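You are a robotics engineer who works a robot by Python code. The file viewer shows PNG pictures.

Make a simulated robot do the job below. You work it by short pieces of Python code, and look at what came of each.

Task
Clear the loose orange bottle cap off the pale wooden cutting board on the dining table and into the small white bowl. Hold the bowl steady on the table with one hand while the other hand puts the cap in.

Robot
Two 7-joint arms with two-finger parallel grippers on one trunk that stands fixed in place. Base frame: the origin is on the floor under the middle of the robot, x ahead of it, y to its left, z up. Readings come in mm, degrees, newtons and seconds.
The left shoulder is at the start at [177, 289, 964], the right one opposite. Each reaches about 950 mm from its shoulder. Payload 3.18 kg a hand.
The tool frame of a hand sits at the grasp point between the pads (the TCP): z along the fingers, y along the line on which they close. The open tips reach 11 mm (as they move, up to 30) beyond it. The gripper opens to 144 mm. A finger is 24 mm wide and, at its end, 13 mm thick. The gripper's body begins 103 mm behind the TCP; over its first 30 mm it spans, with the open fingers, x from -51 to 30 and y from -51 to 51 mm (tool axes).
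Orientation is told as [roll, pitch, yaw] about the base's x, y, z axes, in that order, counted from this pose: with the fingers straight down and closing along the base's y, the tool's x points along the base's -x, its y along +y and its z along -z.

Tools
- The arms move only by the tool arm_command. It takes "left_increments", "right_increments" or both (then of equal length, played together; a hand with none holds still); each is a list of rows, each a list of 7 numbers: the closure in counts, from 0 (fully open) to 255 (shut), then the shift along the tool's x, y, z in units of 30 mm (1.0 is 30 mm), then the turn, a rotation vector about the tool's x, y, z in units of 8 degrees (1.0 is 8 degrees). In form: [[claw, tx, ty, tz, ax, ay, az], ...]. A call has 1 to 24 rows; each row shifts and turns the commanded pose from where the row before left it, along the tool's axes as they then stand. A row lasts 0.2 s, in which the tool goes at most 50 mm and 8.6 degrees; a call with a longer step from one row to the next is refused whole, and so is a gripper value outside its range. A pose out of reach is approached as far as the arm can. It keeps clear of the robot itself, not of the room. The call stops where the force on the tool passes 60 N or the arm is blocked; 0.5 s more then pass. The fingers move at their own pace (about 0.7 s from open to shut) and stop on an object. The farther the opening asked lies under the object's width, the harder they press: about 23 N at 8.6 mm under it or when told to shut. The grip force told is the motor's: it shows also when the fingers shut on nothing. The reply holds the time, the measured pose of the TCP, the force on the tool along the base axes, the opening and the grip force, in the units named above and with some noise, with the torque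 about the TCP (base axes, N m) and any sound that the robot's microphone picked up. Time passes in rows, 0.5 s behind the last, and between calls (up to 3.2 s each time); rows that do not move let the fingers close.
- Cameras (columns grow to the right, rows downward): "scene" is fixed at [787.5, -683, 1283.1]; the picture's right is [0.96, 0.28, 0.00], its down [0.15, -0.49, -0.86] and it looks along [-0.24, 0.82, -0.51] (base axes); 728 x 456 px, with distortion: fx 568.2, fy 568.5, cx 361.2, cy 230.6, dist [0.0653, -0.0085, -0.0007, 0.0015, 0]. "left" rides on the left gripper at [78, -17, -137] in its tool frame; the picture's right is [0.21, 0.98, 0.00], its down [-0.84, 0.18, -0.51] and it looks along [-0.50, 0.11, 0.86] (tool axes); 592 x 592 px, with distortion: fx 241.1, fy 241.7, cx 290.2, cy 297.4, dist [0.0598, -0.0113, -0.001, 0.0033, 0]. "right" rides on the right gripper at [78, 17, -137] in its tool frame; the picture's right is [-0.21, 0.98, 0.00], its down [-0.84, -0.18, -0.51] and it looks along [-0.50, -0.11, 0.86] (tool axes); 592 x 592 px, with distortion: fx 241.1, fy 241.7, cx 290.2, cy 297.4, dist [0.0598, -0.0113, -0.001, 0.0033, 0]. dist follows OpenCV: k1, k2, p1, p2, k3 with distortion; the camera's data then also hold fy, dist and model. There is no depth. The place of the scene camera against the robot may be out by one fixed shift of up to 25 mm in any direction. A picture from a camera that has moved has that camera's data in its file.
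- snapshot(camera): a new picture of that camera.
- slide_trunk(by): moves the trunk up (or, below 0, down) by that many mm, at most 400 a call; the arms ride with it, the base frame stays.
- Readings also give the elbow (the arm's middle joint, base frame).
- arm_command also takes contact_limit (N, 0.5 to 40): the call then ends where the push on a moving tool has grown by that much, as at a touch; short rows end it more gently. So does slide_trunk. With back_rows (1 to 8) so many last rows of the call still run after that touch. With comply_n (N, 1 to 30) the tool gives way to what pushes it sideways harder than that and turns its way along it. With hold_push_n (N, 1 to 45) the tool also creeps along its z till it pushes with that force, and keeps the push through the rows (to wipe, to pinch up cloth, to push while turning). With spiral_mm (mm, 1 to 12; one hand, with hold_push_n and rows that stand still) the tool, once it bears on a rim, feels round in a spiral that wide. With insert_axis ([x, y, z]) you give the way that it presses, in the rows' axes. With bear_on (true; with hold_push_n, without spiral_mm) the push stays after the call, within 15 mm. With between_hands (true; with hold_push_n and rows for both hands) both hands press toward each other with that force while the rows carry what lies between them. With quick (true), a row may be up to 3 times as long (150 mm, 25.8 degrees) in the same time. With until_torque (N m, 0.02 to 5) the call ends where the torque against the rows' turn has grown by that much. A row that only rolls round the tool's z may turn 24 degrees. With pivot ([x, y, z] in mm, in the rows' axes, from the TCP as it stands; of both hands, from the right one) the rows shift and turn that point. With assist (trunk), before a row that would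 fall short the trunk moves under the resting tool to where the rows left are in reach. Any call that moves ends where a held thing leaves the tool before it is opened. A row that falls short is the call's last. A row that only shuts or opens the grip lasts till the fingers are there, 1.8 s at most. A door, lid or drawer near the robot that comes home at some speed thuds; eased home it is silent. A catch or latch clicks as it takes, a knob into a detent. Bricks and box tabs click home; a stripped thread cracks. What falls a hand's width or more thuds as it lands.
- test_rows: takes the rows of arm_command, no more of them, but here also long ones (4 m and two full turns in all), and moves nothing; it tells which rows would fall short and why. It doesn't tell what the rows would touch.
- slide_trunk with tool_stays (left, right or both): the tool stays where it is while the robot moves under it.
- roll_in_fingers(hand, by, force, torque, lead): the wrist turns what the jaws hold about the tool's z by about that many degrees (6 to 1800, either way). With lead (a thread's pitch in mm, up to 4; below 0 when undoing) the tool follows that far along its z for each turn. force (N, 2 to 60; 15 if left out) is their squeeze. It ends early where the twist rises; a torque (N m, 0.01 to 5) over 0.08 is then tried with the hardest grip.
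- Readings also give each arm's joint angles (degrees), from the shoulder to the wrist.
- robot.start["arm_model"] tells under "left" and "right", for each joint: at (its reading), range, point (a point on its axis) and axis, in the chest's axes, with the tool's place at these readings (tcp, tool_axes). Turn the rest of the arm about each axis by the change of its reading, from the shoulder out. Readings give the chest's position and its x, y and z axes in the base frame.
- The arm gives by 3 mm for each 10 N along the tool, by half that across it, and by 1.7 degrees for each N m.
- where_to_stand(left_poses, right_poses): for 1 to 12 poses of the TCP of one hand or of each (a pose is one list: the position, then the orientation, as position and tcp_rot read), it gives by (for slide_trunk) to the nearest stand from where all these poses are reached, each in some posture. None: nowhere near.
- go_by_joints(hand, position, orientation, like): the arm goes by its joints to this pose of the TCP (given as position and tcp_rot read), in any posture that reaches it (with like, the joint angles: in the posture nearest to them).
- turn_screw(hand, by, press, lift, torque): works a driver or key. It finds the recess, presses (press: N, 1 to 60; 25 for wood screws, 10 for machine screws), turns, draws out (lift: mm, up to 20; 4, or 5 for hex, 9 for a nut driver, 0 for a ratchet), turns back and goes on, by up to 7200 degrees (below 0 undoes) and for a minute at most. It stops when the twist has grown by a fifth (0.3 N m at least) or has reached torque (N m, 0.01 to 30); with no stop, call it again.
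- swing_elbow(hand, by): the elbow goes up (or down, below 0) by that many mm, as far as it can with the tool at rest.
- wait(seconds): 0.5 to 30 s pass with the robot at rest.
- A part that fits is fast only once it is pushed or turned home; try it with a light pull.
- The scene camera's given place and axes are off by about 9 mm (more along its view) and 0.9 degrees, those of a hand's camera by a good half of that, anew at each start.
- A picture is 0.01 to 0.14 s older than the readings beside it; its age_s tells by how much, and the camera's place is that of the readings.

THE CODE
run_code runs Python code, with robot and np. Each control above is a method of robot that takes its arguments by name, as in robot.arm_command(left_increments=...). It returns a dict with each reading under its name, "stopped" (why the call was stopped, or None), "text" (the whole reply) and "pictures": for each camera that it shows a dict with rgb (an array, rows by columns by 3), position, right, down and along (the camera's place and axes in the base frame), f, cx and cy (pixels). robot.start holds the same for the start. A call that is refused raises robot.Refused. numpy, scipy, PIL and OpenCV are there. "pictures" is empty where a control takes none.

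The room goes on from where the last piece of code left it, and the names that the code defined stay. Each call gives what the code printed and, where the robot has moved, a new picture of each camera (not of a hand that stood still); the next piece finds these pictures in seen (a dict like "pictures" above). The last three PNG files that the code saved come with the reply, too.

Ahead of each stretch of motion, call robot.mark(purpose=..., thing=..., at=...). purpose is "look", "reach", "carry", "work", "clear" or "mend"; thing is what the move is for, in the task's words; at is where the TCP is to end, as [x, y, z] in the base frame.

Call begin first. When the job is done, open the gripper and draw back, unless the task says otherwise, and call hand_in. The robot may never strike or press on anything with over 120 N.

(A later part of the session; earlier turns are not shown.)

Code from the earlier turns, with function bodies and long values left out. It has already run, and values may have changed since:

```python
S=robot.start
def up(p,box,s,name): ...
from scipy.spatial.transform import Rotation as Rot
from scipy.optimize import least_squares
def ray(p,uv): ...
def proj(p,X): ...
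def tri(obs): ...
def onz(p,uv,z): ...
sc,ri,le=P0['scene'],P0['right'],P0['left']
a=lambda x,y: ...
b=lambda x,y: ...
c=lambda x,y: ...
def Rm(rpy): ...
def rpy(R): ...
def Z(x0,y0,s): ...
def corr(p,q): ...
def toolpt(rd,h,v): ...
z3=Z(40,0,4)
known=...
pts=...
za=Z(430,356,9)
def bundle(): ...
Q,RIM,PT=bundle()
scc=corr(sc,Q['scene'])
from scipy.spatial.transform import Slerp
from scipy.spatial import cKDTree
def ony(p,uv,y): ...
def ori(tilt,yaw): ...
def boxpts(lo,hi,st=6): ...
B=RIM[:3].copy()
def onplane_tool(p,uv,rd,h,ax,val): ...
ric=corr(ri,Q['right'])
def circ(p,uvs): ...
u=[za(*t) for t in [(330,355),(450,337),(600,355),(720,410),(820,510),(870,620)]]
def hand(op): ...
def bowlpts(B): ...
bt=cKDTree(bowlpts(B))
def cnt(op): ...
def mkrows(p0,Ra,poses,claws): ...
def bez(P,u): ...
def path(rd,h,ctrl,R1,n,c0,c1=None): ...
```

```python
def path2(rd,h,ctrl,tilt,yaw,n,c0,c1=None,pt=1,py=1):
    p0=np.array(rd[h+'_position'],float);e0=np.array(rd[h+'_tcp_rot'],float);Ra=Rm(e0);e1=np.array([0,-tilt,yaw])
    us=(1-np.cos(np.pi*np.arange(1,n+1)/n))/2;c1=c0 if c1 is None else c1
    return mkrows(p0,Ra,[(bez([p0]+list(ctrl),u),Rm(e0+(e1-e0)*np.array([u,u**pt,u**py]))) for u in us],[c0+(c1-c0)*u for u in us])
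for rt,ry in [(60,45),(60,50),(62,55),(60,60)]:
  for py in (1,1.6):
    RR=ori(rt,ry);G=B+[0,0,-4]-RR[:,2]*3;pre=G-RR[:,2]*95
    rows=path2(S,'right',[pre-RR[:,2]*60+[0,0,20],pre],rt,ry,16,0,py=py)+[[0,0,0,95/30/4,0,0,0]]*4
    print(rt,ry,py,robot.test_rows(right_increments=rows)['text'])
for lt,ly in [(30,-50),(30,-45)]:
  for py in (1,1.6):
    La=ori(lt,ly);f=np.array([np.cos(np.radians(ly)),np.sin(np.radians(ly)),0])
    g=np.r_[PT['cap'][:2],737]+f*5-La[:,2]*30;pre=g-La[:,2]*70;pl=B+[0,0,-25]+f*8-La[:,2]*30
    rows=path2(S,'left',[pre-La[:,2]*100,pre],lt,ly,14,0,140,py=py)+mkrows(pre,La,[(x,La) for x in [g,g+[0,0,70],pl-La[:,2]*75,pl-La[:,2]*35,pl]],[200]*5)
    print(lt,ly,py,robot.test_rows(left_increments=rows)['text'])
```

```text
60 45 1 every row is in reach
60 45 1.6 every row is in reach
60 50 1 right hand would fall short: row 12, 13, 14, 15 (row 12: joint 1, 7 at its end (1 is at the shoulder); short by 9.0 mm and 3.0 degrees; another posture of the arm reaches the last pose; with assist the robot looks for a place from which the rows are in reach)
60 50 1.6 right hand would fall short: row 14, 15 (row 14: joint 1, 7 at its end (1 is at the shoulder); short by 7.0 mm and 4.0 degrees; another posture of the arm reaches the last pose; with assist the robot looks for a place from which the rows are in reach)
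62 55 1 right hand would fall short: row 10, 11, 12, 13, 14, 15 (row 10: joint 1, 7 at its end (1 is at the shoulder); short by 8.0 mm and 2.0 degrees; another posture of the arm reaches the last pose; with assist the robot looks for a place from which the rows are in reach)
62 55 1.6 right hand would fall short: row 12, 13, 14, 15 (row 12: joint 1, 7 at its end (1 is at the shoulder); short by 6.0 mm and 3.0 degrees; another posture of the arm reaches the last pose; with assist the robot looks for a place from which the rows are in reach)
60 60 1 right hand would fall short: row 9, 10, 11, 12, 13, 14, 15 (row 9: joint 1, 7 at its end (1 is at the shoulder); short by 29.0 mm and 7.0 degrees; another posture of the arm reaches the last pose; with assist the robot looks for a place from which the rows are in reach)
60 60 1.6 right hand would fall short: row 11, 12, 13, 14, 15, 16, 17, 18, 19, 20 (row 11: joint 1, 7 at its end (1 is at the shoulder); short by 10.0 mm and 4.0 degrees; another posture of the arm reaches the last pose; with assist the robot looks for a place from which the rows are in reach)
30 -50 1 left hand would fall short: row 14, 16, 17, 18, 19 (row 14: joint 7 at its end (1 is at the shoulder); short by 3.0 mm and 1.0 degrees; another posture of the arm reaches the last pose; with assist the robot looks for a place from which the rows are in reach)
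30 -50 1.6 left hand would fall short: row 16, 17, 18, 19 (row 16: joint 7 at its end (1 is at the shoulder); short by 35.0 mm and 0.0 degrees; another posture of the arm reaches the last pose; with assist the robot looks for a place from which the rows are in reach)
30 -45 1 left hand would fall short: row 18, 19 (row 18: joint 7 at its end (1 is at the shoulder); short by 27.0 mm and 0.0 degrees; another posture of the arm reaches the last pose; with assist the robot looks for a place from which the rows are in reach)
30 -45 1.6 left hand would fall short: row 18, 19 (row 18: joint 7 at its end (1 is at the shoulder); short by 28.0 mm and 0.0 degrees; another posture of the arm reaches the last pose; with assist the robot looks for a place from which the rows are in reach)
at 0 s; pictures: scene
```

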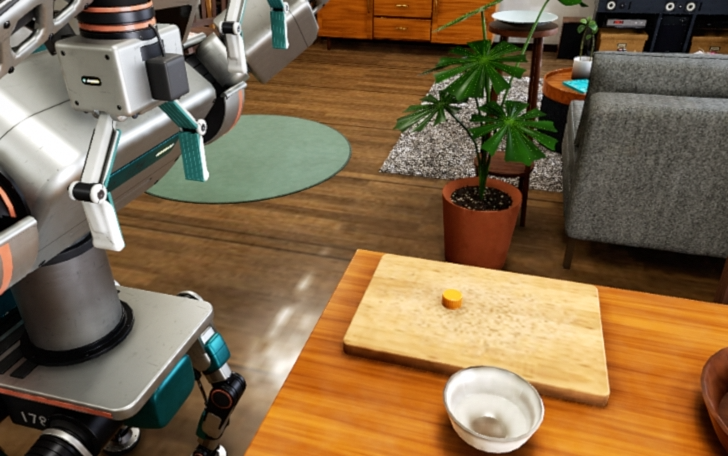

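```python
AM=S['arm_model']
def fk(h,q,rd=S):
    m=AM[h];R=np.eye(3);t=np.zeros(3);ps=[]
    for i in range(7):
        ax=np.array(m['axis'][i]);ax/=np.linalg.norm(ax);pt=np.array(m['point'][i]);ps.append(R@pt+t)
        Ri=Rot.from_rotvec(ax*np.radians(q[i]-m['at'][i])).as_matrix();t=t+R@(pt-Ri@pt);R=R@Ri
    C=np.array(rd['chest axes']).T;c0=np.array(rd['chest position'])
    return C@(R@np.array(m['tcp'])+t)+c0,C@R@np.array(m['tool_axes']).T,[C@p+c0 for p in ps]
print(fk('left',S['left_joint angles'])[:2])
def ik(h,p,R,q0,rd=S,w=.02):
    rg=np.array(AM[h]['range'])
    def f(q):
        P,Rq,_=fk(h,q,rd);return np.r_[P-p,5*np.degrees(Rot.from_matrix(Rq.T@R).as_rotvec()),w*(q-q0)]
    s=least_squares(f,np.clip(q0,rg[:,0]+1,rg[:,1]-1),bounds=(rg[:,0],rg[:,1]));return s.x,np.linalg.norm(s.fun[:6])
def follow(h,goals,rd=S,n=6):
    q=np.array(rd[h+'_joint angles'],float);p=np.array(rd[h+'_position']);R=Rm(rd[h+'_tcp_rot']);out=[]
    for gp,gR in goals:
        sl=Slerp([0,1],Rot.from_matrix([R,gR]))
        for u in np.linspace(0,1,n+1)[1:]: q,e=ik(h,p+(gp-p)*u,sl(u).as_matrix(),q,rd)
        p,R=gp,gR;out.append((q.round(),round(e,1),fk(h,q,rd)[2][3].round()))
    return out
for lr,lt,ly in [(0,30,-45),(0,30,-35),(0,32,-25),(0,35,-35),(-10,30,-25),(-15,28,-15)]:
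    La=Rm([lr,-lt,ly]);Lg=ori(25,ly);f=np.array([np.cos(np.radians(ly)),np.sin(np.radians(ly)),0])
    g=np.r_[PT['cap'][:2],737]+f*5-Lg[:,2]*30;pl=B+[0,0,-25]+f*8-La[:,2]*30
    print(lr,lt,ly,La[:,2].round(2))
    for o in follow('left',[(g,Lg),(pl-La[:,2]*70,La),(pl,La)]):print('   ',*o)
for rt,ry in [(60,35),(60,45),(65,45)]:
    RR=ori(rt,ry);print(rt,ry,*follow('right',[(B,RR)])[0])
```

```text
(array([ 391.55572205,  148.46685019, 1074.27445148]), array([[-1.00002620e+00, -2.73785069e-03, -7.96403096e-04],
       [-2.72640762e-03,  9.99999113e-01, -1.83050790e-03],
       [ 7.97493945e-04, -1.82428334e-03, -1.00002599e+00]]))
0 30 -45 [ 0.35 -0.35 -0.87]
    [ 139.   28.  -99.  100. -114.   74. -172.] 0.0 [ 507.  435. 1017.]
    [ 150.   -4. -110.   67.  -90.   61. -172.] 2.1 [ 517.  235. 1085.]
    [ 144.  -10. -114.   58.  -90.   56. -172.] 8.0 [ 522.  200. 1043.]
0 30 -35 [ 0.41 -0.29 -0.87]
    [ 130.   27.  -88.  101. -130.   87. -165.] 0.0 [514. 429. 974.]
    [ 135.   -4.  -85.   67. -129.   86. -167.] 0.0 [ 535.  230. 1004.]
    [ 129.  -10.  -86.   55. -130.   80. -170.] 0.0 [530. 195. 967.]
0 32 -25 [ 0.48 -0.22 -0.85]
    [ 132.   25.  -89.  102. -134.   91. -153.] 0.0 [518. 417. 982.]
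    [ 136.   -6.  -87.   69. -135.   89. -153.] 0.0 [ 533.  219. 1008.]
    [ 130.  -11.  -88.   57. -136.   82. -156.] 0.0 [528. 189. 969.]
0 35 -35 [ 0.47 -0.33 -0.82]
    [ 130.   27.  -88.  101. -130.   87. -165.] 0.0 [514. 429. 974.]
    [ 133.   -0.  -85.   76. -135.   83. -160.] 0.0 [540. 256. 992.]
    [ 127.   -6.  -86.   63. -136.   76. -163.] 0.0 [535. 219. 955.]
-10 30 -25 [ 0.37 -0.37 -0.85]
    [ 132.   25.  -89.  102. -134.   91. -153.] 0.0 [518. 417. 982.]
    [ 132.   -1.  -82.   69. -128.   84. -161.] 0.0 [540. 253. 988.]
    [ 127.   -7.  -83.   57. -129.   77. -164.] 0.0 [534. 214. 954.]
-15 28 -15 [ 0.37 -0.37 -0.85]
    [ 133.   23.  -91.  102. -137.   95. -143.] 0.0 [523. 402. 990.]
    [ 131.   -1.  -81.   69. -129.   84. -153.] 0.0 [540. 254. 984.]
    [ 126.   -7.  -82.   57. -129.   78. -156.] 0.0 [534. 215. 951.]
60 35 [ 109.   52.  -77.  109. -143.   43. -156.] 0.0 [ 414. -556.  887.]
60 45 [ 125.   53.  -96.  103. -113.   25. -172.] 0.0 [ 419. -562.  944.]
65 45 [ 116.   55.  -87.  104. -118.   23. -172.] 0.0 [ 408. -567.  911.]
at 0 s; pictures: none, as the robot has not moved
```

```python
ha,hb=hand(118),hand(41);res=[]
for rt,ry in [(60,40),(60,45),(63,43),(65,42)]:
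  RR=ori(rt,ry);G=B+[0,0,-6]-RR[:,2]*7;tr=cKDTree(ha@RR.T+G)
  for lr,lt,ly in [(0,30,-35),(-8,29,-30),(-12,28,-25),(-15,27,-20),(-12,27,-30),(-18,25,-15)]:
    for off in [(8,-2,-25),(9,2,-23)]:
      La=Rm([lr,-lt,ly]);pl=B+off-La[:,2]*30;Bp=hb@La.T+pl
      d,i=tr.query(Bp);j=d.argmin();d2=bt.query(Bp)[0]
      print(rt,ry,(lr,lt,ly),off,'gap',d[j].round(),hb[j].round(),'body',d[hb[:,2]<-100].min().round(),'bowl',d2.min().round(),hb[d2.argmin()].round())
```

```text
60 40 (0, 30, -35) (8, -2, -25) gap 15.0 [ 12. -40. -58.] body 16.0 bowl 5.0 [12. 34. 30.]
60 40 (0, 30, -35) (9, 2, -23) gap 16.0 [ 12. -40. -58.] body 20.0 bowl 3.0 [12. 34. 30.]
60 40 (-8, 29, -30) (8, -2, -25) gap 22.0 [ 12. -40. -57.] body 28.0 bowl 3.0 [12. 34. 30.]
60 40 (-8, 29, -30) (9, 2, -23) gap 22.0 [ 16. -36. -42.] body 33.0 bowl 2.0 [12. 34. 30.]
60 40 (-12, 28, -25) (8, -2, -25) gap 21.0 [ 16.  30. -23.] body 30.0 bowl 3.0 [12. 34. 30.]
60 40 (-12, 28, -25) (9, 2, -23) gap 22.0 [ 16.  26. -24.] body 35.0 bowl 1.0 [12. 34. 30.]
60 40 (-15, 27, -20) (8, -2, -25) gap 19.0 [ 16.  30. -23.] body 30.0 bowl 3.0 [12. 34. 30.]
60 40 (-15, 27, -20) (9, 2, -23) gap 20.0 [ 16.  30. -23.] body 35.0 bowl 1.0 [12. 34. 30.]
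60 40 (-12, 27, -30) (8, -2, -25) gap 25.0 [ 16. -36. -42.] body 38.0 bowl 3.0 [12. 34. 30.]
60 40 (-12, 27, -30) (9, 2, -23) gap 25.0 [ 16. -39. -40.] body 43.0 bowl 1.0 [12. 34. 30.]
60 40 (-18, 25, -15) (8, -2, -25) gap 17.0 [ 16.  33. -23.] body 32.0 bowl 3.0 [12. 34. 30.]
60 40 (-18, 25, -15) (9, 2, -23) gap 18.0 [ 16.  30. -23.] body 37.0 bowl 1.0 [12. 34. 30.]
60 45 (0, 30, -35) (8, -2, -25) gap 14.0 [ 12. -40. -58.] body 22.0 bowl 5.0 [12. 34. 30.]
60 45 (0, 30, -35) (9, 2, -23) gap 16.0 [ 12. -40. -57.] body 27.0 bowl 3.0 [12. 34. 30.]
60 45 (-8, 29, -30) (8, -2, -25) gap 21.0 [ 16. -36. -42.] body 35.0 bowl 3.0 [12. 34. 30.]
60 45 (-8, 29, -30) (9, 2, -23) gap 21.0 [ 16. -39. -40.] body 40.0 bowl 2.0 [12. 34. 30.]
60 45 (-12, 28, -25) (8, -2, -25) gap 24.0 [ 16. -36. -42.] body 38.0 bowl 3.0 [12. 34. 30.]
60 45 (-12, 28, -25) (9, 2, -23) gap 24.0 [ 16. -39. -40.] body 42.0 bowl 1.0 [12. 34. 30.]
60 45 (-15, 27, -20) (8, -2, -25) gap 22.0 [ 16.  26. -24.] body 37.0 bowl 3.0 [12. 34. 30.]
60 45 (-15, 27, -20) (9, 2, -23) gap 23.0 [ 16.  26. -24.] body 42.0 bowl 1.0 [12. 34. 30.]
60 45 (-12, 27, -30) (8, -2, -25) gap 24.0 [ 16. -39. -40.] body 45.0 bowl 3.0 [12. 34. 30.]
60 45 (-12, 27, -30) (9, 2, -23) gap 24.0 [ 16. -36. -42.] body 50.0 bowl 1.0 [12. 34. 30.]
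60 45 (-18, 25, -15) (8, -2, -25) gap 20.0 [ 16.  30. -23.] body 38.0 bowl 3.0 [12. 34. 30.]
60 45 (-18, 25, -15) (9, 2, -23) gap 21.0 [ 16.  26. -24.] body 43.0 bowl 1.0 [12. 34. 30.]
63 43 (0, 30, -35) (8, -2, -25) gap 17.0 [ 12. -40. -58.] body 25.0 bowl 5.0 [12. 34. 30.]
63 43 (0, 30, -35) (9, 2, -23) gap 18.0 [ 12. -40. -51.] body 30.0 bowl 3.0 [12. 34. 30.]
63 43 (-8, 29, -30) (8, -2, -25) gap 23.0 [ 16. -36. -42.] body 37.0 bowl 3.0 [12. 34. 30.]
63 43 (-8, 29, -30) (9, 2, -23) gap 23.0 [ 16. -39. -40.] body 42.0 bowl 2.0 [12. 34. 30.]
63 43 (-12, 28, -25) (8, -2, -25) gap 23.0 [ 16.  26. -24.] body 39.0 bowl 3.0 [12. 34. 30.]
63 43 (-12, 28, -25) (9, 2, -23) gap 23.0 [ 16.  23. -26.] body 44.0 bowl 1.0 [12. 34. 30.]
63 43 (-15, 27, -20) (8, -2, -25) gap 21.0 [ 16.  26. -24.] body 40.0 bowl 3.0 [12. 34. 30.]
63 43 (-15, 27, -20) (9, 2, -23) gap 21.0 [ 16.  26. -24.] body 44.0 bowl 1.0 [12. 34. 30.]
63 43 (-12, 27, -30) (8, -2, -25) gap 26.0 [ 16. -39. -40.] body 48.0 bowl 3.0 [12. 34. 30.]
63 43 (-12, 27, -30) (9, 2, -23) gap 26.0 [ 16. -36. -42.] body 52.0 bowl 1.0 [12. 34. 30.]
63 43 (-18, 25, -15) (8, -2, -25) gap 19.0 [ 16.  30. -23.] body 41.0 bowl 3.0 [12. 34. 30.]
63 43 (-18, 25, -15) (9, 2, -23) gap 20.0 [ 16.  26. -24.] body 46.0 bowl 1.0 [12. 34. 30.]
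65 42 (0, 30, -35) (8, -2, -25) gap 19.0 [ 12. -40. -57.] body 27.0 bowl 5.0 [12. 34. 30.]
65 42 (0, 30, -35) (9, 2, -23) gap 20.0 [ 16. -36. -42.] body 32.0 bowl 3.0 [12. 34. 30.]
65 42 (-8, 29, -30) (8, -2, -25) gap 24.0 [ 16.  26. -24.] body 39.0 bowl 3.0 [12. 34. 30.]
65 42 (-8, 29, -30) (9, 2, -23) gap 24.0 [ 16. -39. -40.] body 44.0 bowl 2.0 [12. 34. 30.]
65 42 (-12, 28, -25) (8, -2, -25) gap 22.0 [ 16.  26. -24.] body 41.0 bowl 3.0 [12. 34. 30.]
65 42 (-12, 28, -25) (9, 2, -23) gap 22.0 [ 16.  26. -24.] body 46.0 bowl 1.0 [12. 34. 30.]
65 42 (-15, 27, -20) (8, -2, -25) gap 20.0 [ 16.  30. -23.] body 42.0 bowl 3.0 [12. 34. 30.]
65 42 (-15, 27, -20) (9, 2, -23) gap 20.0 [ 16.  26. -24.] body 46.0 bowl 1.0 [12. 34. 30.]
65 42 (-12, 27, -30) (8, -2, -25) gap 26.0 [ 16.  23. -26.] body 49.0 bowl 3.0 [12. 34. 30.]
65 42 (-12, 27, -30) (9, 2, -23) gap 26.0 [ 16.  23. -26.] body 54.0 bowl 1.0 [12. 34. 30.]
65 42 (-18, 25, -15) (8, -2, -25) gap 18.0 [ 16.  30. -23.] body 44.0 bowl 3.0 [12. 34. 30.]
65 42 (-18, 25, -15) (9, 2, -23) gap 19.0 [ 16.  26. -24.] body 48.0 bowl 1.0 [12. 34. 30.]
at 0 s; pictures: none, as the robot has not moved
```

```python
rt,ry=60,42
RR=ori(rt,ry);G=B+[0,0,-5]-RR[:,2]*5;preR=G-RR[:,2]*90
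rowsR=path2(S,'right',[preR-RR[:,2]*70+[0,0,15],preR],rt,ry,16,0,py=1.2)
print(preR,np.abs(rowsR).max(0),robot.test_rows(right_increments=rowsR+[[0,0,0,.75,0,0,0]]*4)['text'])
Lg=ori(25,-30);La=Rm([-8,-29,-30]);f=np.array([np.cos(np.radians(-30)),np.sin(np.radians(-30)),0])
g=np.r_[PT['cap'][:2],737]+f*5-Lg[:,2]*30;pre=g-Lg[:,2]*70;pl=B+[5,-4,-25]-La[:,2]*30
rl=path2(S,'left',[pre-Lg[:,2]*100,pre],25,-30,14,0,140)+mkrows(pre,Lg,[(g,Lg),(g+[0,0,60],Lg),((g+[0,0,80]+pl-La[:,2]*75)/2,La),(pl-La[:,2]*75,La),(pl-La[:,2]*35,La),(pl,La)],[190]*6)
rr=path2(S,'right',[preR-RR[:,2]*70+[0,0,15],preR],rt,ry,12,0,py=1.2)+[[0,0,0,1,0,0,0]]*3+[[50,0,0,0,0,0,0]]*5
print(robot.test_rows(left_increments=rl,right_increments=rr)['text'])
```

```text
[ 747.0595373  -227.03792402  808.07848526] [0.         0.99058048 0.28956665 1.04937869 0.35589442 0.73369982
 0.46719686] every row is in reach
every row is in reach
at 0 s; pictures: scene
```

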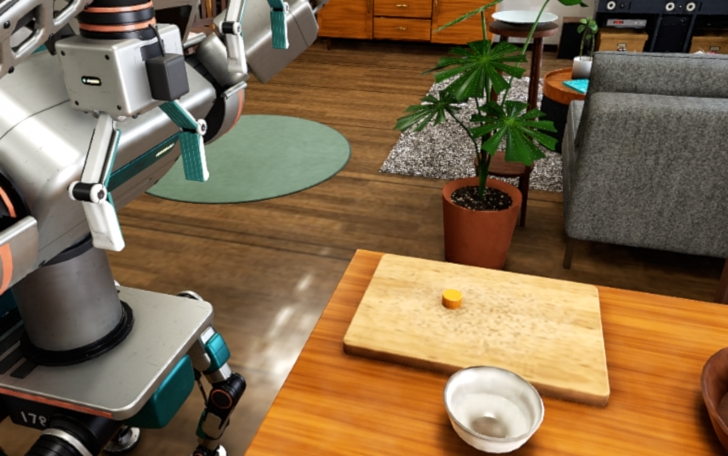

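```python
print('table right corner',onz(ric,(138,289),707))
for uv in [(135,305),(60,375),(0,420)]:
    print(uv,[onz(ric,uv,z).round() for z in (450,750,850,900)])
for uv in [(187,103),(118,135),(0,160),(0,20)]:
    print(uv,[onz(ric,uv,z).round() for z in (0,500,800)])
```

```text
table right corner [ 530.38808182 -552.42645442  707.        ]
(135, 305) [array([ 683., -798.,  450.]), array([ 544., -541.,  750.]), array([ 498., -455.,  850.]), array([ 475., -413.,  900.])]
(60, 375) [array([  918., -1240.,   450.]), array([ 678., -792.,  750.]), array([ 598., -643.,  850.]), array([ 558., -568.,  900.])]
(0, 420) [array([ 1105., -1660.,   450.]), array([  784., -1030.,   750.]), array([ 677., -821.,  850.]), array([ 623., -716.,  900.])]
(187, 103) [array([ 141., -540.,   -0.]), array([ 238., -393.,  500.]), array([ 296., -305.,  800.])]
(118, 135) [array([ 180., -838.,    0.]), array([ 259., -561.,  500.]), array([ 307., -394.,  800.])]
(0, 160) [array([  171., -1332.,     0.]), array([ 254., -839.,  500.]), array([ 305., -543.,  800.])]
(0, 20) [array([ -156., -1030.,     0.]), array([  70., -669.,  500.]), array([ 206., -452.,  800.])]
at 0 s; pictures: none, as the robot has not moved
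```

```python
robot.mark(purpose="reach",thing="small white bowl",at=[float(v) for v in G.round(1)])
r1=robot.arm_command(right_increments=rowsR)
print(r1['text'])
```

```text
time: 3.7
left_position: [391.4, 148.8, 1075.4]
left_tcp_rot: [-0.1, -0.1, 0.1]
left_ft_force: [-0.8, 0.0, -0.3]
left_torque: [0.0, 0.02, 0.02]
left_opening: 143.8
left_grasp_force: 0.0
left_joint angles: [169.0, 31.4, -67.2, 112.1, -94.4, 143.6, -138.1]
left_elbow: [416.9, 450.9, 1180.8]
right_position: [745.7, -227.7, 808.4]
right_tcp_rot: [-0.4, -60.0, 42.2]
right_ft_force: [-0.3, 0.3, 0.2]
right_torque: [-0.03, 0.04, 0.01]
right_opening: 143.6
right_grasp_force: 0.0
right_joint angles: [118.3, 66.9, -82.7, 117.7, -119.0, 35.8, -171.9]
right_elbow: [345.3, -612.1, 936.6]
right joints allow a turn about the tool's z of: [360.0, 0.0]
trunk travel left (down, up): [-57.0, 313.0]
chest position: [161.0, 0.1, 975.9]
chest axes: [[0.7806, 0.0, -0.6251], [0.0, 1.0, 0.0], [0.6251, 0.0, 0.7806]]
at 4 s; pictures: scene, right
```

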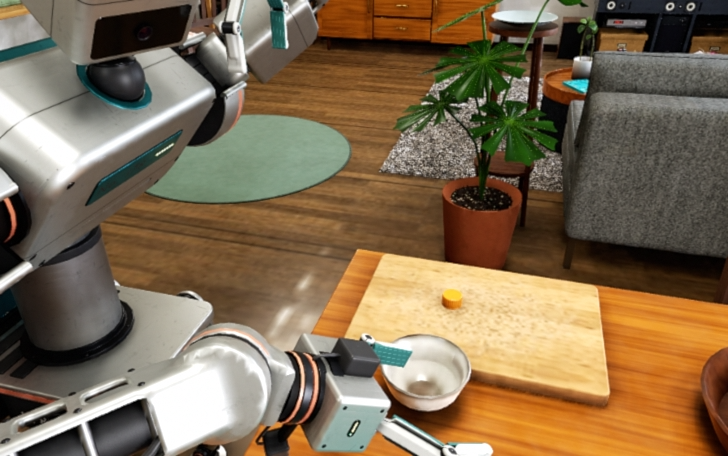

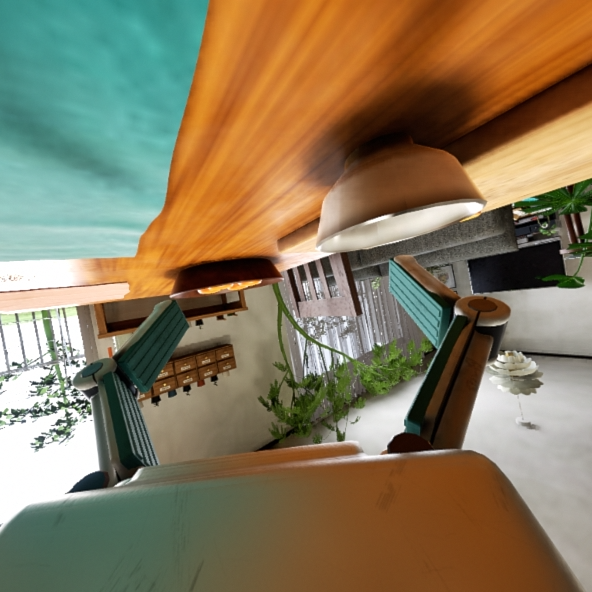

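```python
s1=seen['scene'];ri1=seen['right']
s1b=robot.snapshot(camera='scene')['pictures']['scene'];le1=robot.snapshot(camera='left')['pictures']['left']
print(np.abs(s1['rgb'][320:420,370:480].astype(float)-s1b['rgb'][320:420,370:480]).mean())
up(s1b,(360,320,490,420),9,'a.png')
up(ri1,(300,120,500,270),6,'b.png')
up(le1,(100,240,320,420),5,'c.png')
print({k:v for k,v in ri1.items() if k!='rgb'})
```

```text
0.795060606060606
{'position': array([ 617.3, -319.7,  808.9]), 'right': array([-0.5725,  0.8007,  0.1763]), 'down': array([ 0.1013, -0.1443,  0.9843]), 'along': array([0.8136, 0.5814, 0.0014]), 'f': 241.1, 'cx': 290.2, 'cy': 297.4, 'fy': 241.7, 'dist': array([ 0.0598, -0.0113, -0.001 ,  0.0033,  0.    ]), 'model': 'radial', 'age_s': 0.022}
at 4 s; pictures: a.png, b.png, c.png
```

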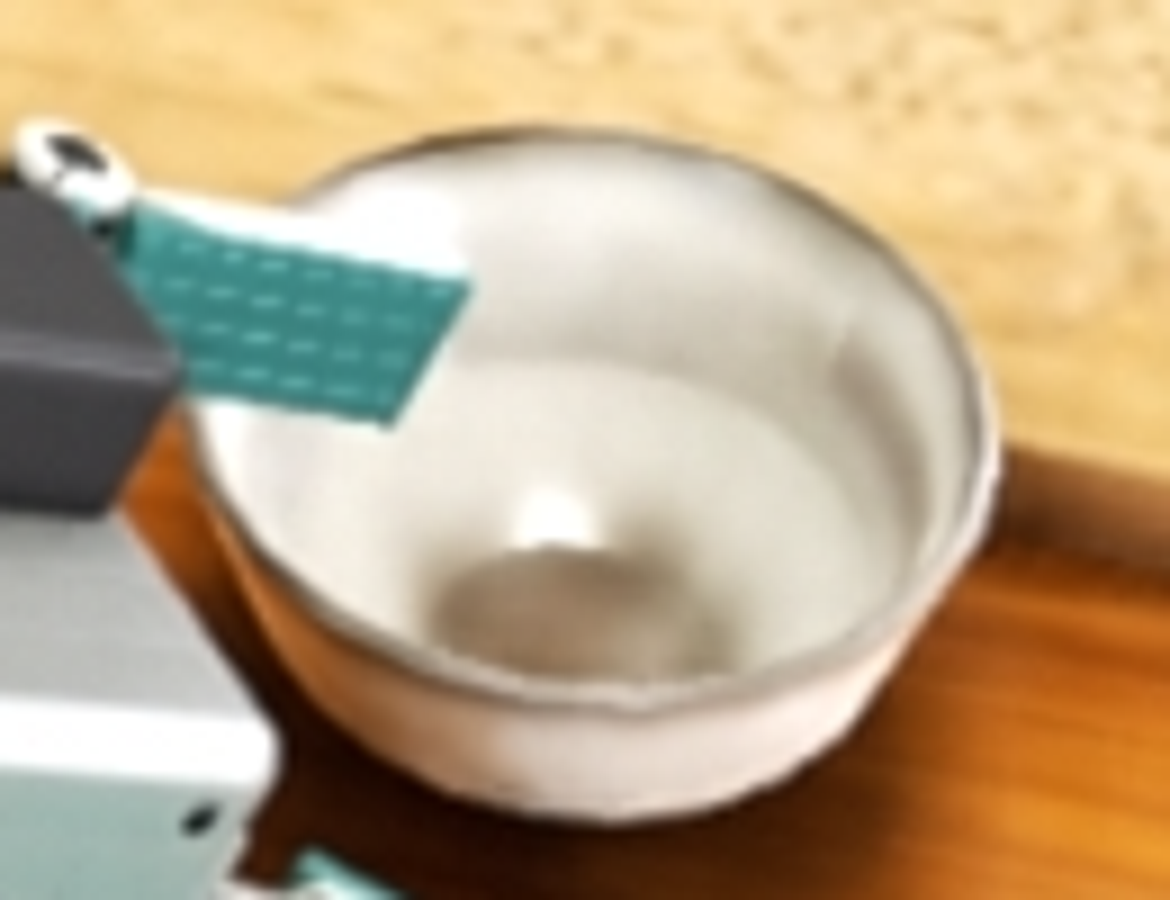

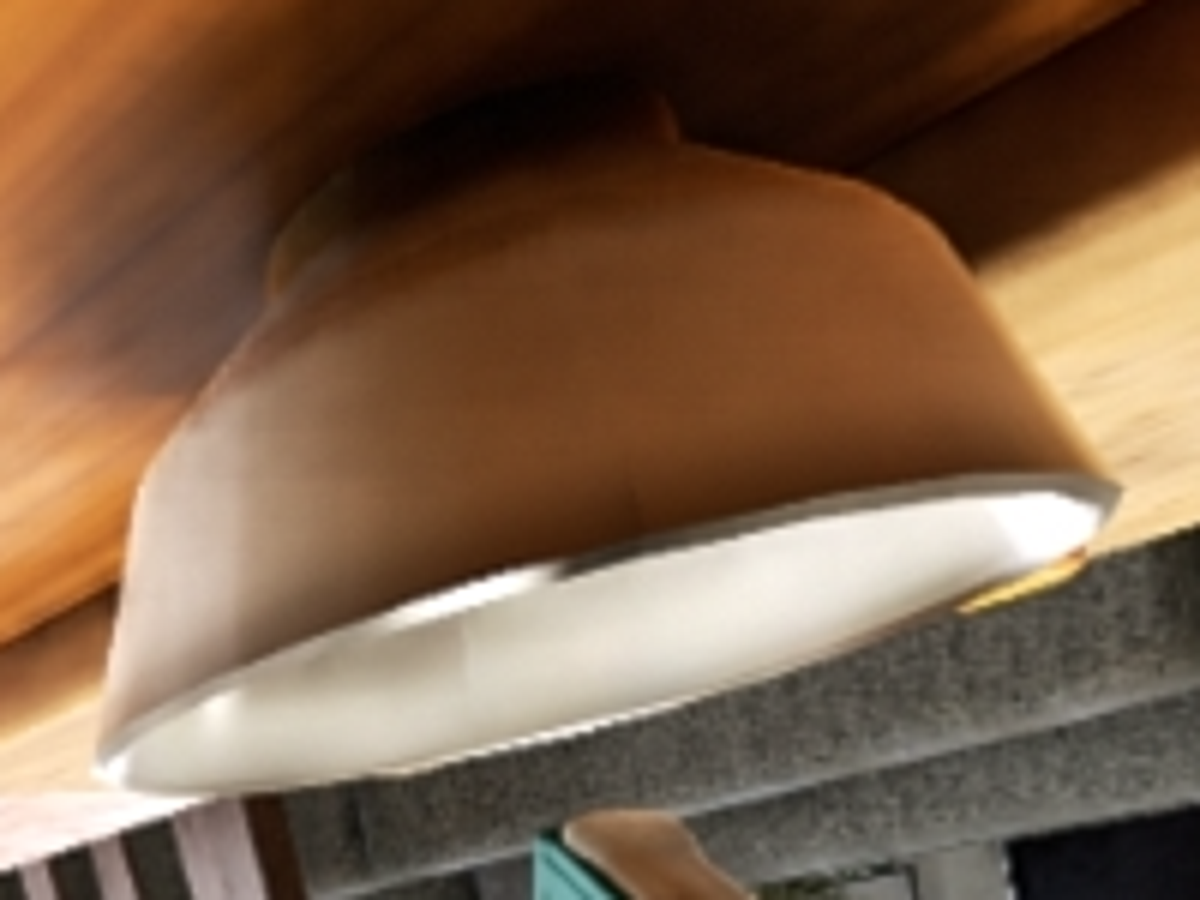

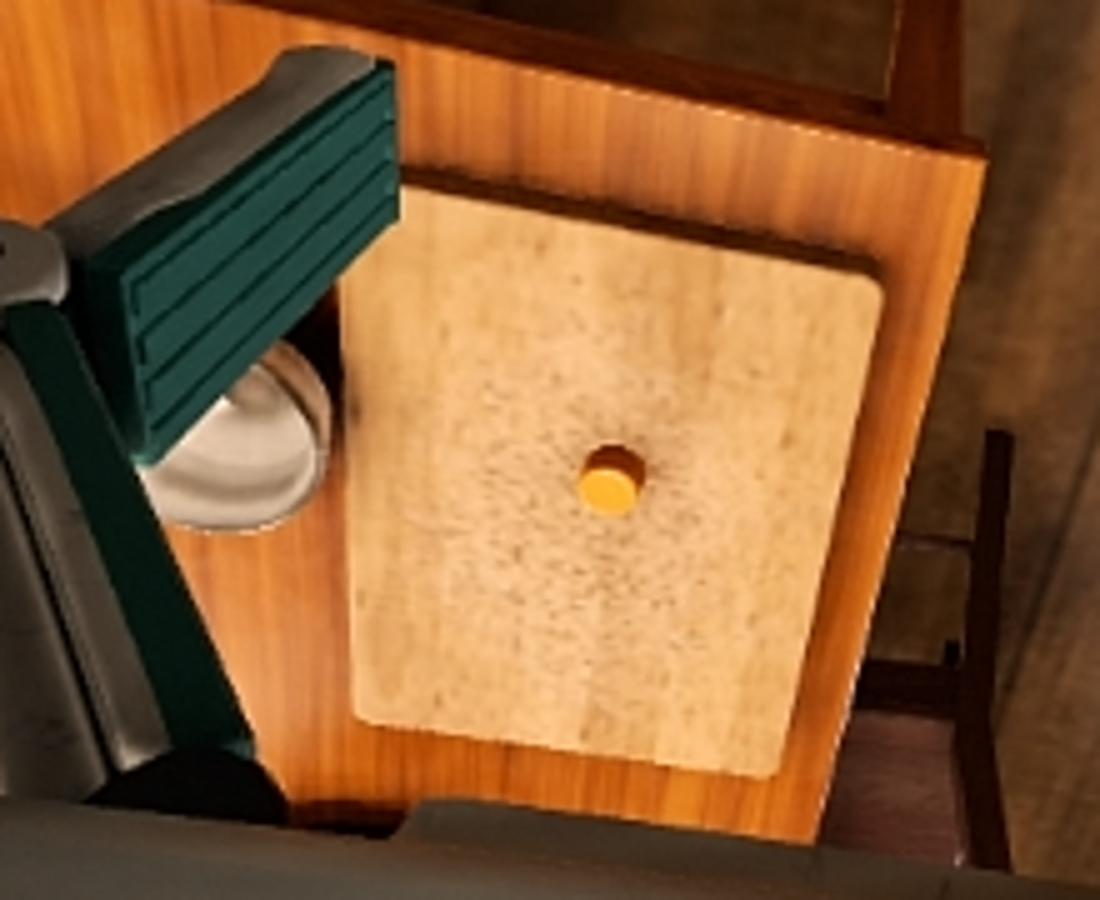

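```python
Bold=B.copy()
z1=Z(360,320,9);z2=Z(300,120,6)
known+= [('scene',s1b,z1(432,358),toolpt(r1,'right',[0,72,11]))]
rim=[('scene',s1b,[z1(*t) for t in [(330,178),(450,132),(580,123),(730,150),(880,235),(965,335),(1002,450),(965,560),(860,665),(740,712),(620,724),(450,695),(300,610),(200,470)]]),
('right',ri1,[z2(*t) for t in [(93,768),(1122,490)]]),
('left',le1,[c(*t) for t in [(170,525),(230,533),(290,512),(322,465),(310,410),(265,363)]])]
rimpx=[('right',ri1,[z2(*t) for t in [(93,768),(170,700),(300,640),(480,580),(700,522),(900,478),(1030,470),(1122,490),(1090,540),(900,632),(700,700),(500,752),(300,785),(160,793)]])]+[rim[0],rim[2]]
def bundle(extra=None):
    names=list(pts);ci={'scene':0,'left':1,'right':2}
    x0=np.r_[np.zeros(18),712,-145,765,58,np.concatenate([tri([(p,uv) for _,p,uv in pts[k]])[0] for k in names])]
    sig=np.r_[[13]*3,[.6]*3,[3]*3,[.35]*3,[3]*3,[.35]*3];th=np.linspace(0,2*np.pi,361)
    def f(x):
        C=lambda n,p:corr(p,x[6*ci[n]:6*ci[n]+6])
        r=[x[:18]/sig]
        for n,p,uv,X in known: r.append((proj(C(n,p),X)[0]-uv)/(1.2 if n=='scene' else 2))
        for i,k in enumerate(names):
            for n,p,uv in pts[k]: r.append((proj(C(n,p),x[22+3*i:25+3*i])[0]-uv)/.7)
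        zs=np.array([x[24+3*names.index(k)] for k in ['bnl','bfr','bnr','bfl']]);r.append((zs-zs.mean())/.5)
        ring=x[18:21]+x[21]*np.stack([np.cos(th),np.sin(th),0*th],1)
        for n,p,uvs in rimpx:
            e=proj(C(n,p),ring);m=(e[1:]+e[:-1])/2;t=e[1:]-e[:-1];t/=np.linalg.norm(t,axis=1)[:,None]
            for uv in uvs:
                j=np.linalg.norm(m-uv,axis=1).argmin();d=np.array(uv)-m[j];r.append([(d[0]*t[j,1]-d[1]*t[j,0])/1.0])
        return np.concatenate(r)
    s=least_squares(f,x0);x=s.x
    sd=np.sqrt(np.diag(np.linalg.inv(s.jac.T@s.jac)))
    print('cost',s.cost,len(s.fun));print(x[:18].reshape(3,6).round(2));print('rim',x[18:22].round(1),sd[18:22].round(1))
    for i,k in enumerate(names):print(k,x[22+3*i:25+3*i].round(1),sd[22+3*i:25+3*i].round(1))
    return {n:x[6*i:6*i+6] for n,i in ci.items()},x[18:22],{k:x[22+3*i:25+3*i] for i,k in enumerate(names)}
Q,RIM,PT=bundle();B=RIM[:3].copy();print(B-Bold)
print('bowl in tool',Rm(r1['right_tcp_rot']).T@(B-r1['right_position']))
print('tips',toolpt(r1,'right',[12,72,11]),toolpt(r1,'right',[12,-72,11]))
```

```text
cost 19.366985576375935 100
[[10.04 -4.34  2.98  0.37  0.07  0.36]
 [ 4.27 -0.54 -5.66  0.   -0.2  -0.31]
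 [ 4.86 -3.88 -0.32 -0.21  0.3  -0.17]]
rim [ 719.9 -135.2  770.4   58. ] [0.9 1.3 0.9 0.4]
cap [729.5  49.3 749.4] [1.5 2.1 1.8]
tc [530.9 196.9 710. ] [1.5 2.2 2.3]
bnl [590.2 163.2 731.8] [1.4 1.9 1.6]
bfr [948.2 -85.1 731.9] [2.  2.  1.6]
bnr [590.6 -84.4 731.8] [1.2 1.5 1.6]
bfl [949.5 162.8 731.9] [2.4 2.9 1.6]
[-88.33832457  36.81091273   4.82807826]
bowl in tool [11.39877876 86.28897818 55.64255914]
tips [ 700.32347062 -171.759334    792.25650381] [ 796.4039215  -279.01740736  792.75915456]
at 4 s; pictures: none, as the robot has not moved
```

```python
bt=cKDTree(bowlpts(B))
def hand2(op,tip):
    h=op/2
    L=[boxpts([-31,-52,-170],[31,52,-103]),boxpts([-52,-20,-155],[-30,20,-113]),boxpts([30,-42,-175],[100,42,-125]),boxpts([-42,-42,-300],[42,42,-170])]
    for s in(1,-1):
        L.append(boxpts([-12,h,tip-56],[12,h+13.5,tip],3)*[1,s,1])
        L.append(np.array([[x,h+10+10.5*np.cos(t),tip-63.5+10.5*np.sin(t)] for x in np.linspace(-16,16,9) for t in np.linspace(0,6.28,20)])*[1,s,1])
        for u in np.linspace(0,1,12): L.append((boxpts([-12,-9,-3],[12,9,3])+(1-u)*np.array([0,h+10,tip-63])+u*np.array([0,32,-110]))*[1,s,1])
    return np.vstack(L)
def play(rd,h,rows):
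    p=np.array(rd[h+'_position'],float);R=Rm(rd[h+'_tcp_rot']);out=[]
    for r in rows:
        p=p+R@(np.array(r[1:4])*30);R=R@Rot.from_rotvec(np.radians(np.array(r[4:])*8)).as_matrix();out.append((p,R))
    return out
ho=hand2(144,11)
for rt,ry in [(60,40),(60,36),(60,32),(56,38)]:
    RR=ori(rt,ry);G=B+[0,0,-5]-RR[:,2]*3;m=G-RR[:,2]*30+[0,0,28]
    rows=path2(r1,'right',[m,m,G],rt,ry,12,0,py=.6)
    print(rt,ry,robot.test_rows(right_increments=rows)['text'],[int(bt.query(ho@R.T+p)[0].min()) for p,R in play(r1,'right',rows)],follow('right',[(G,RR)],r1))
    tr=cKDTree(ha@RR.T+G)
    for lr,lt,ly in [(-8,29,-30),(-12,25,-30),(-15,22,-28),(-15,25,-25),(-18,22,-22)]:
      La=Rm([lr,-lt,ly]);pl=B+[4,-4,-25]-La[:,2]*30;Bp=hb@La.T+pl
      d,i=tr.query(Bp);j=d.argmin();d2=bt.query(Bp)[0]
      print('    ',(lr,lt,ly),'gap',d[j].round(),hb[j].round(),'body',d[hb[:,2]<-100].min().round(),'bowl',d2.min().round(),hb[d2.argmin()].round(),follow('left',[(g,Lg),(pl,La)],r1,4)[1][:2] if ry==40 else '')
```

```text
60 40 every row is in reach [27, 27, 24, 22, 20, 19, 17, 14, 13, 12, 13, 13] [(array([ 109.,   56.,  -80.,  125., -152.,   47., -147.]), np.float64(0.0), array([ 393., -575.,  894.]))]
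     (-8, 29, -30) gap 16.0 [ 12. -40. -51.] body 23.0 bowl 6.0 [12. 34. 30.] (array([ 128.,    5.,  -85.,   86., -133.,   84., -153.]), np.float64(0.0))
     (-12, 25, -30) gap 22.0 [ 16. -36. -42.] body 34.0 bowl 5.0 [12. 34. 30.] (array([ 127.,    4.,  -83.,   81., -126.,   84., -160.]), np.float64(0.0))
     (-15, 22, -28) gap 25.0 [ 16.  30. -23.] body 39.0 bowl 5.0 [12. 34. 30.] (array([ 127.,    4.,  -82.,   78., -123.,   85., -162.]), np.float64(0.0))
     (-15, 25, -25) gap 20.0 [ 16.  33. -23.] body 34.0 bowl 5.0 [12. 34. 30.] (array([ 126.,    5.,  -82.,   82., -128.,   83., -155.]), np.float64(0.0))
     (-18, 22, -22) gap 20.0 [ 16.  33. -23.] body 39.0 bowl 5.0 [12. 34. 30.] (array([ 125.,    5.,  -80.,   80., -125.,   84., -155.]), np.float64(0.0))
60 36 every row is in reach [27, 27, 24, 22, 20, 19, 17, 14, 13, 13, 13, 13] [(array([ 109.,   55.,  -79.,  126., -159.,   53., -142.]), np.float64(0.0), array([ 398., -570.,  889.]))]
     (-8, 29, -30) gap 16.0 [ 12. -40. -57.] body 18.0 bowl 6.0 [12. 34. 30.] 
     (-12, 25, -30) gap 21.0 [ 16.  33. -23.] body 28.0 bowl 5.0 [12. 34. 30.] 
     (-15, 22, -28) gap 22.0 [ 16.  33. -23.] body 35.0 bowl 5.0 [12. 34. 30.] 
     (-15, 25, -25) gap 18.0 [ 16.  36. -25.] body 28.0 bowl 5.0 [12. 34. 30.] 
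     (-18, 22, -22) gap 17.0 [ 16.  36. -25.] body 35.0 bowl 5.0 [12. 34. 30.] 
60 32 every row is in reach [27, 28, 24, 22, 20, 19, 17, 14, 13, 12, 13, 13] [(array([  99.,   52.,  -68.,  127., -164.,   63., -148.]), np.float64(3.0), array([ 396., -558.,  851.]))]
     (-8, 29, -30) gap 13.0 [  25.  -52. -103.] body 13.0 bowl 6.0 [12. 34. 30.] 
     (-12, 25, -30) gap 19.0 [ 16.  33. -23.] body 23.0 bowl 5.0 [12. 34. 30.] 
     (-15, 22, -28) gap 19.0 [ 16.  36. -25.] body 31.0 bowl 5.0 [12. 34. 30.] 
     (-15, 25, -25) gap 15.0 [ 16.  36. -25.] body 24.0 bowl 5.0 [12. 34. 30.] 
     (-18, 22, -22) gap 15.0 [ 16.  36. -25.] body 31.0 bowl 5.0 [12. 34. 30.] 
56 38 every row is in reach [27, 28, 25, 23, 22, 20, 18, 14, 13, 13, 13, 13] [(array([ 114.,   55.,  -82.,  124., -151.,   53., -148.]), np.float64(0.0), array([ 405., -568.,  906.]))]
     (-8, 29, -30) gap 12.0 [ 12. -40. -58.] body 14.0 bowl 6.0 [12. 34. 30.] 
     (-12, 25, -30) gap 21.0 [ 16. -36. -42.] body 25.0 bowl 5.0 [12. 34. 30.] 
     (-15, 22, -28) gap 24.0 [ 16.  33. -23.] body 30.0 bowl 5.0 [12. 34. 30.] 
     (-15, 25, -25) gap 20.0 [ 16.  33. -23.] body 24.0 bowl 5.0 [12. 34. 30.] 
     (-18, 22, -22) gap 19.0 [ 16.  33. -23.] body 29.0 bowl 5.0 [12. 34. 30.]
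at 4 s; pictures: scene
```

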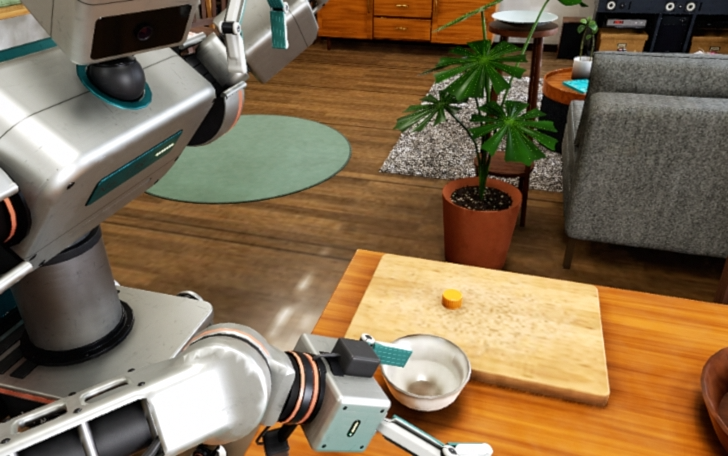

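```python
rt,ry=60,42
RR=ori(rt,ry);G=B+[0,0,-4]-RR[:,2]*1;m=G-RR[:,2]*30+[0,0,28]
rows=path2(r1,'right',[m,m,G],rt,ry,10,0)
t=robot.test_rows(right_increments=rows)['text'];print(t,G)
if 'every row' in t:
    robot.mark(purpose="reach",thing="small white bowl",at=[float(v) for v in G.round(1)])
    r2=robot.arm_command(right_increments=rows);print(r2['text'])
```

```text
every row is in reach [ 719.21794871 -135.75550556  766.90656353]
time: 6.1
left_position: [391.6, 148.9, 1075.3]
left_tcp_rot: [-0.1, -0.1, 0.1]
left_ft_force: [-0.3, -0.1, 0.0]
left_torque: [-0.01, 0.02, -0.01]
left_opening: 143.8
left_grasp_force: 0.1
left_joint angles: [169.0, 31.5, -67.2, 112.1, -94.4, 143.6, -138.1]
left_elbow: [416.9, 450.9, 1180.8]
right_position: [721.9, -136.7, 767.7]
right_tcp_rot: [-0.1, -60.1, 42.5]
right_ft_force: [0.2, -0.8, -0.6]
right_torque: [-0.02, 0.0, 0.04]
right_opening: 143.6
right_grasp_force: 0.1
right_joint angles: [110.3, 56.5, -80.8, 122.9, -147.6, 43.6, -150.6]
right_elbow: [389.3, -576.4, 897.2]
right joints allow a turn about the tool's z of: [360.0, -60.0]
trunk travel left (down, up): [-57.0, 313.0]
chest position: [161.1, 0.1, 975.8]
chest axes: [[0.7804, 0.0, -0.6253], [0.0, 1.0, 0.0], [0.6253, 0.0, 0.7804]]
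at 6 s; pictures: scene, right
```

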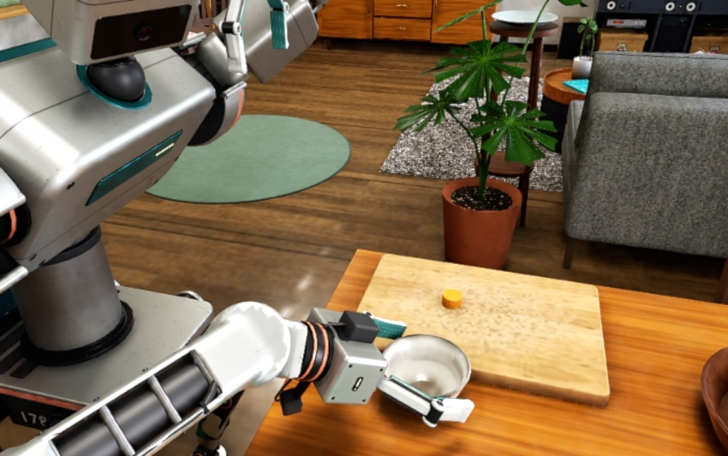

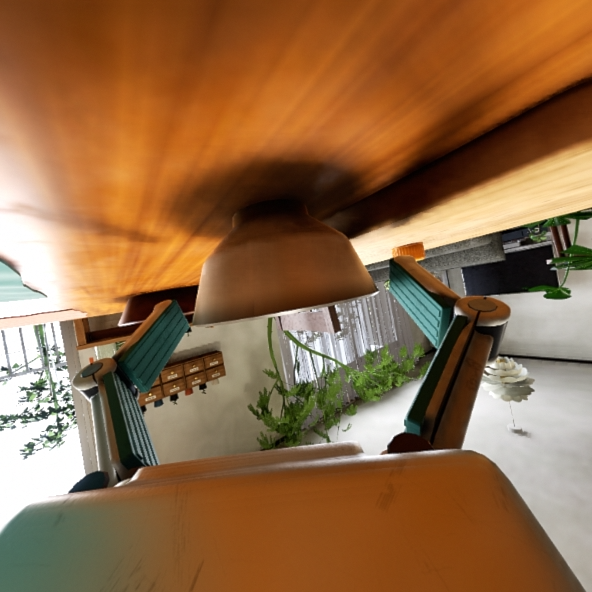

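```python
ri2=seen['right'];s2=seen['scene']
up(ri2,(150,190,450,350),4,'b.png');up(s2,(350,280,500,440),7,'a.png')
rc=corr(ri2,Q['right']);R2=Rm(r2['right_tcp_rot'])
print('bowl in tool',R2.T@(B-r2['right_position']))
th=np.linspace(0,2*np.pi,361);e=proj(rc,B+RIM[3]*np.stack([np.cos(th),np.sin(th),0*th],1))
print((e[e[:,0].argmin()]-[150,190])*4,(e[e[:,0].argmax()]-[150,190])*4,(proj(rc,PT['cap'])-[150,190])*4)
for v in [(11,72,11),(-11,72,11),(11,-72,11),(-11,-72,11)]:print(v,(proj(rc,toolpt(r2,'right',v))-[150,190])*4)
```

```text
bowl in tool [-2.11036092  2.49768979 -1.76388069]
[154.73125892 539.64411733] [913.16345414 402.24274499] [[1035.62099752  282.59812412]]
(11, 72, 11) [[949.29386898 276.61187082]]
(-11, 72, 11) [[949.38275019 396.16425417]]
(11, -72, 11) [[105.41120368 436.4431974 ]]
(-11, -72, 11) [[158.06762625 535.73616422]]
at 6 s; pictures: b.png, a.png
```

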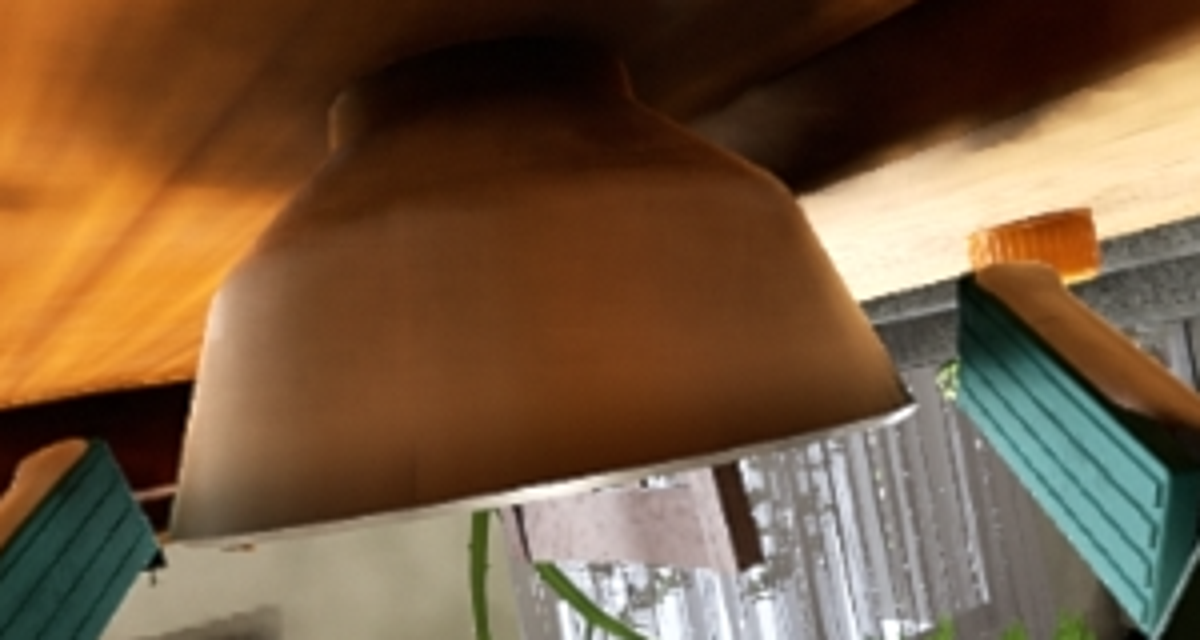

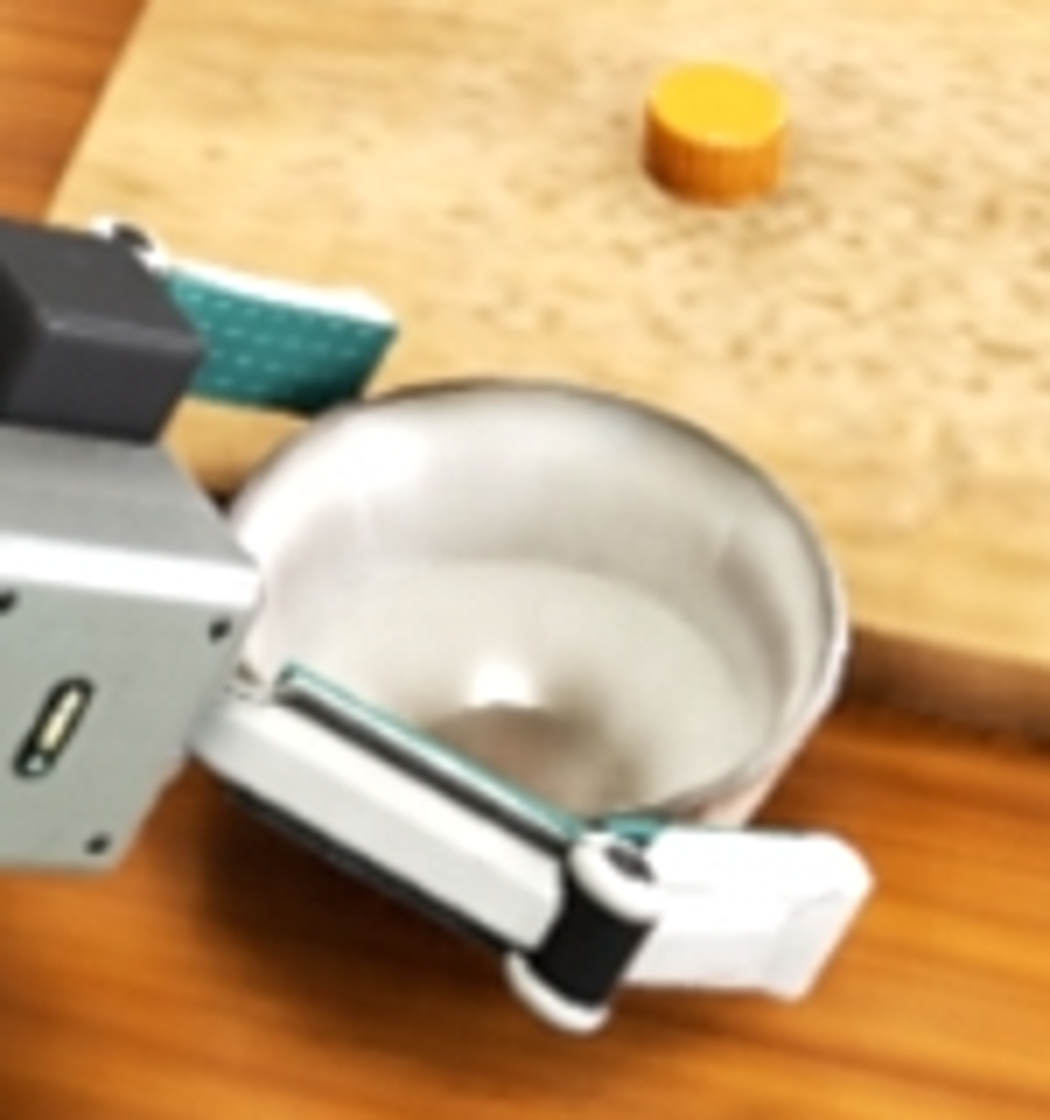

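```python
robot.mark(purpose="work",thing="small white bowl",at=[float(v) for v in toolpt(r2,'right',[0,2.5,0]).round(1)])
cc=cnt(110)
r3=robot.arm_command(right_increments=[[cc*.45,0,1.5/30,0,0,0,0],[cc*.8,0,1/30,0,0,0,0],[cc,0,0,0,0,0,0]]);print(r3['text'])
```

```text
time: 7.4
left_position: [391.6, 148.9, 1075.3]
left_tcp_rot: [-0.1, 0.0, 0.1]
left_ft_force: [0.4, 0.3, 0.3]
left_torque: [-0.01, -0.05, -0.01]
left_opening: 143.8
left_grasp_force: 0.0
left_joint angles: [169.0, 31.5, -67.2, 112.1, -94.4, 143.6, -138.1]
left_elbow: [416.9, 450.9, 1180.8]
right_position: [719.7, -135.4, 766.7]
right_tcp_rot: [-0.1, -60.1, 42.5]
right_ft_force: [0.6, 0.3, 0.3]
right_torque: [0.0, -0.01, -0.01]
right_opening: 114.7
right_grasp_force: 9.0
right_joint angles: [110.0, 56.5, -80.7, 123.4, -148.5, 43.9, -150.1]
right_elbow: [392.9, -572.4, 894.4]
right joints allow a turn about the tool's z of: [360.0, -60.0]
trunk travel left (down, up): [-57.0, 313.0]
chest position: [161.1, 0.1, 975.8]
chest axes: [[0.7804, 0.0, -0.6252], [0.0, 1.0, 0.0], [0.6252, 0.0, 0.7804]]
at 7 s; pictures: scene, right
```

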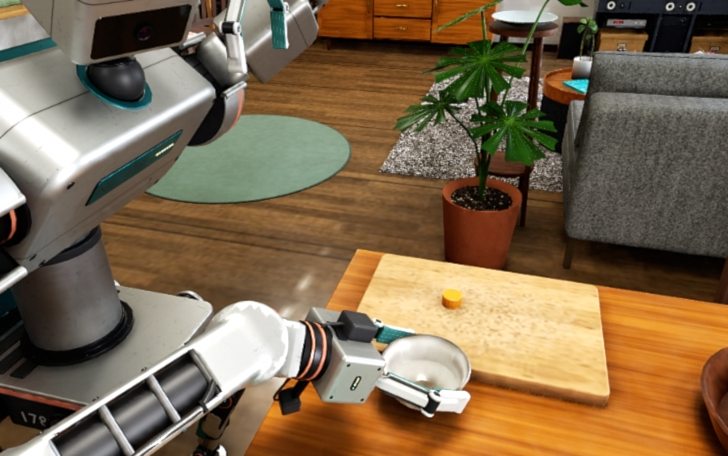

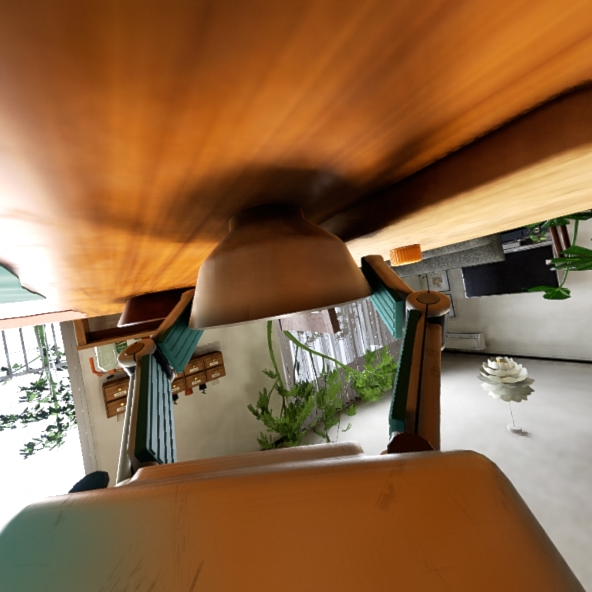

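```python
ri3=seen['right'];s3=seen['scene']
up(ri3,(375,230,435,280),16,'b.png');up(s3,(350,280,500,440),7,'a.png')
```

```text
at 7 s; pictures: b.png, a.png
```

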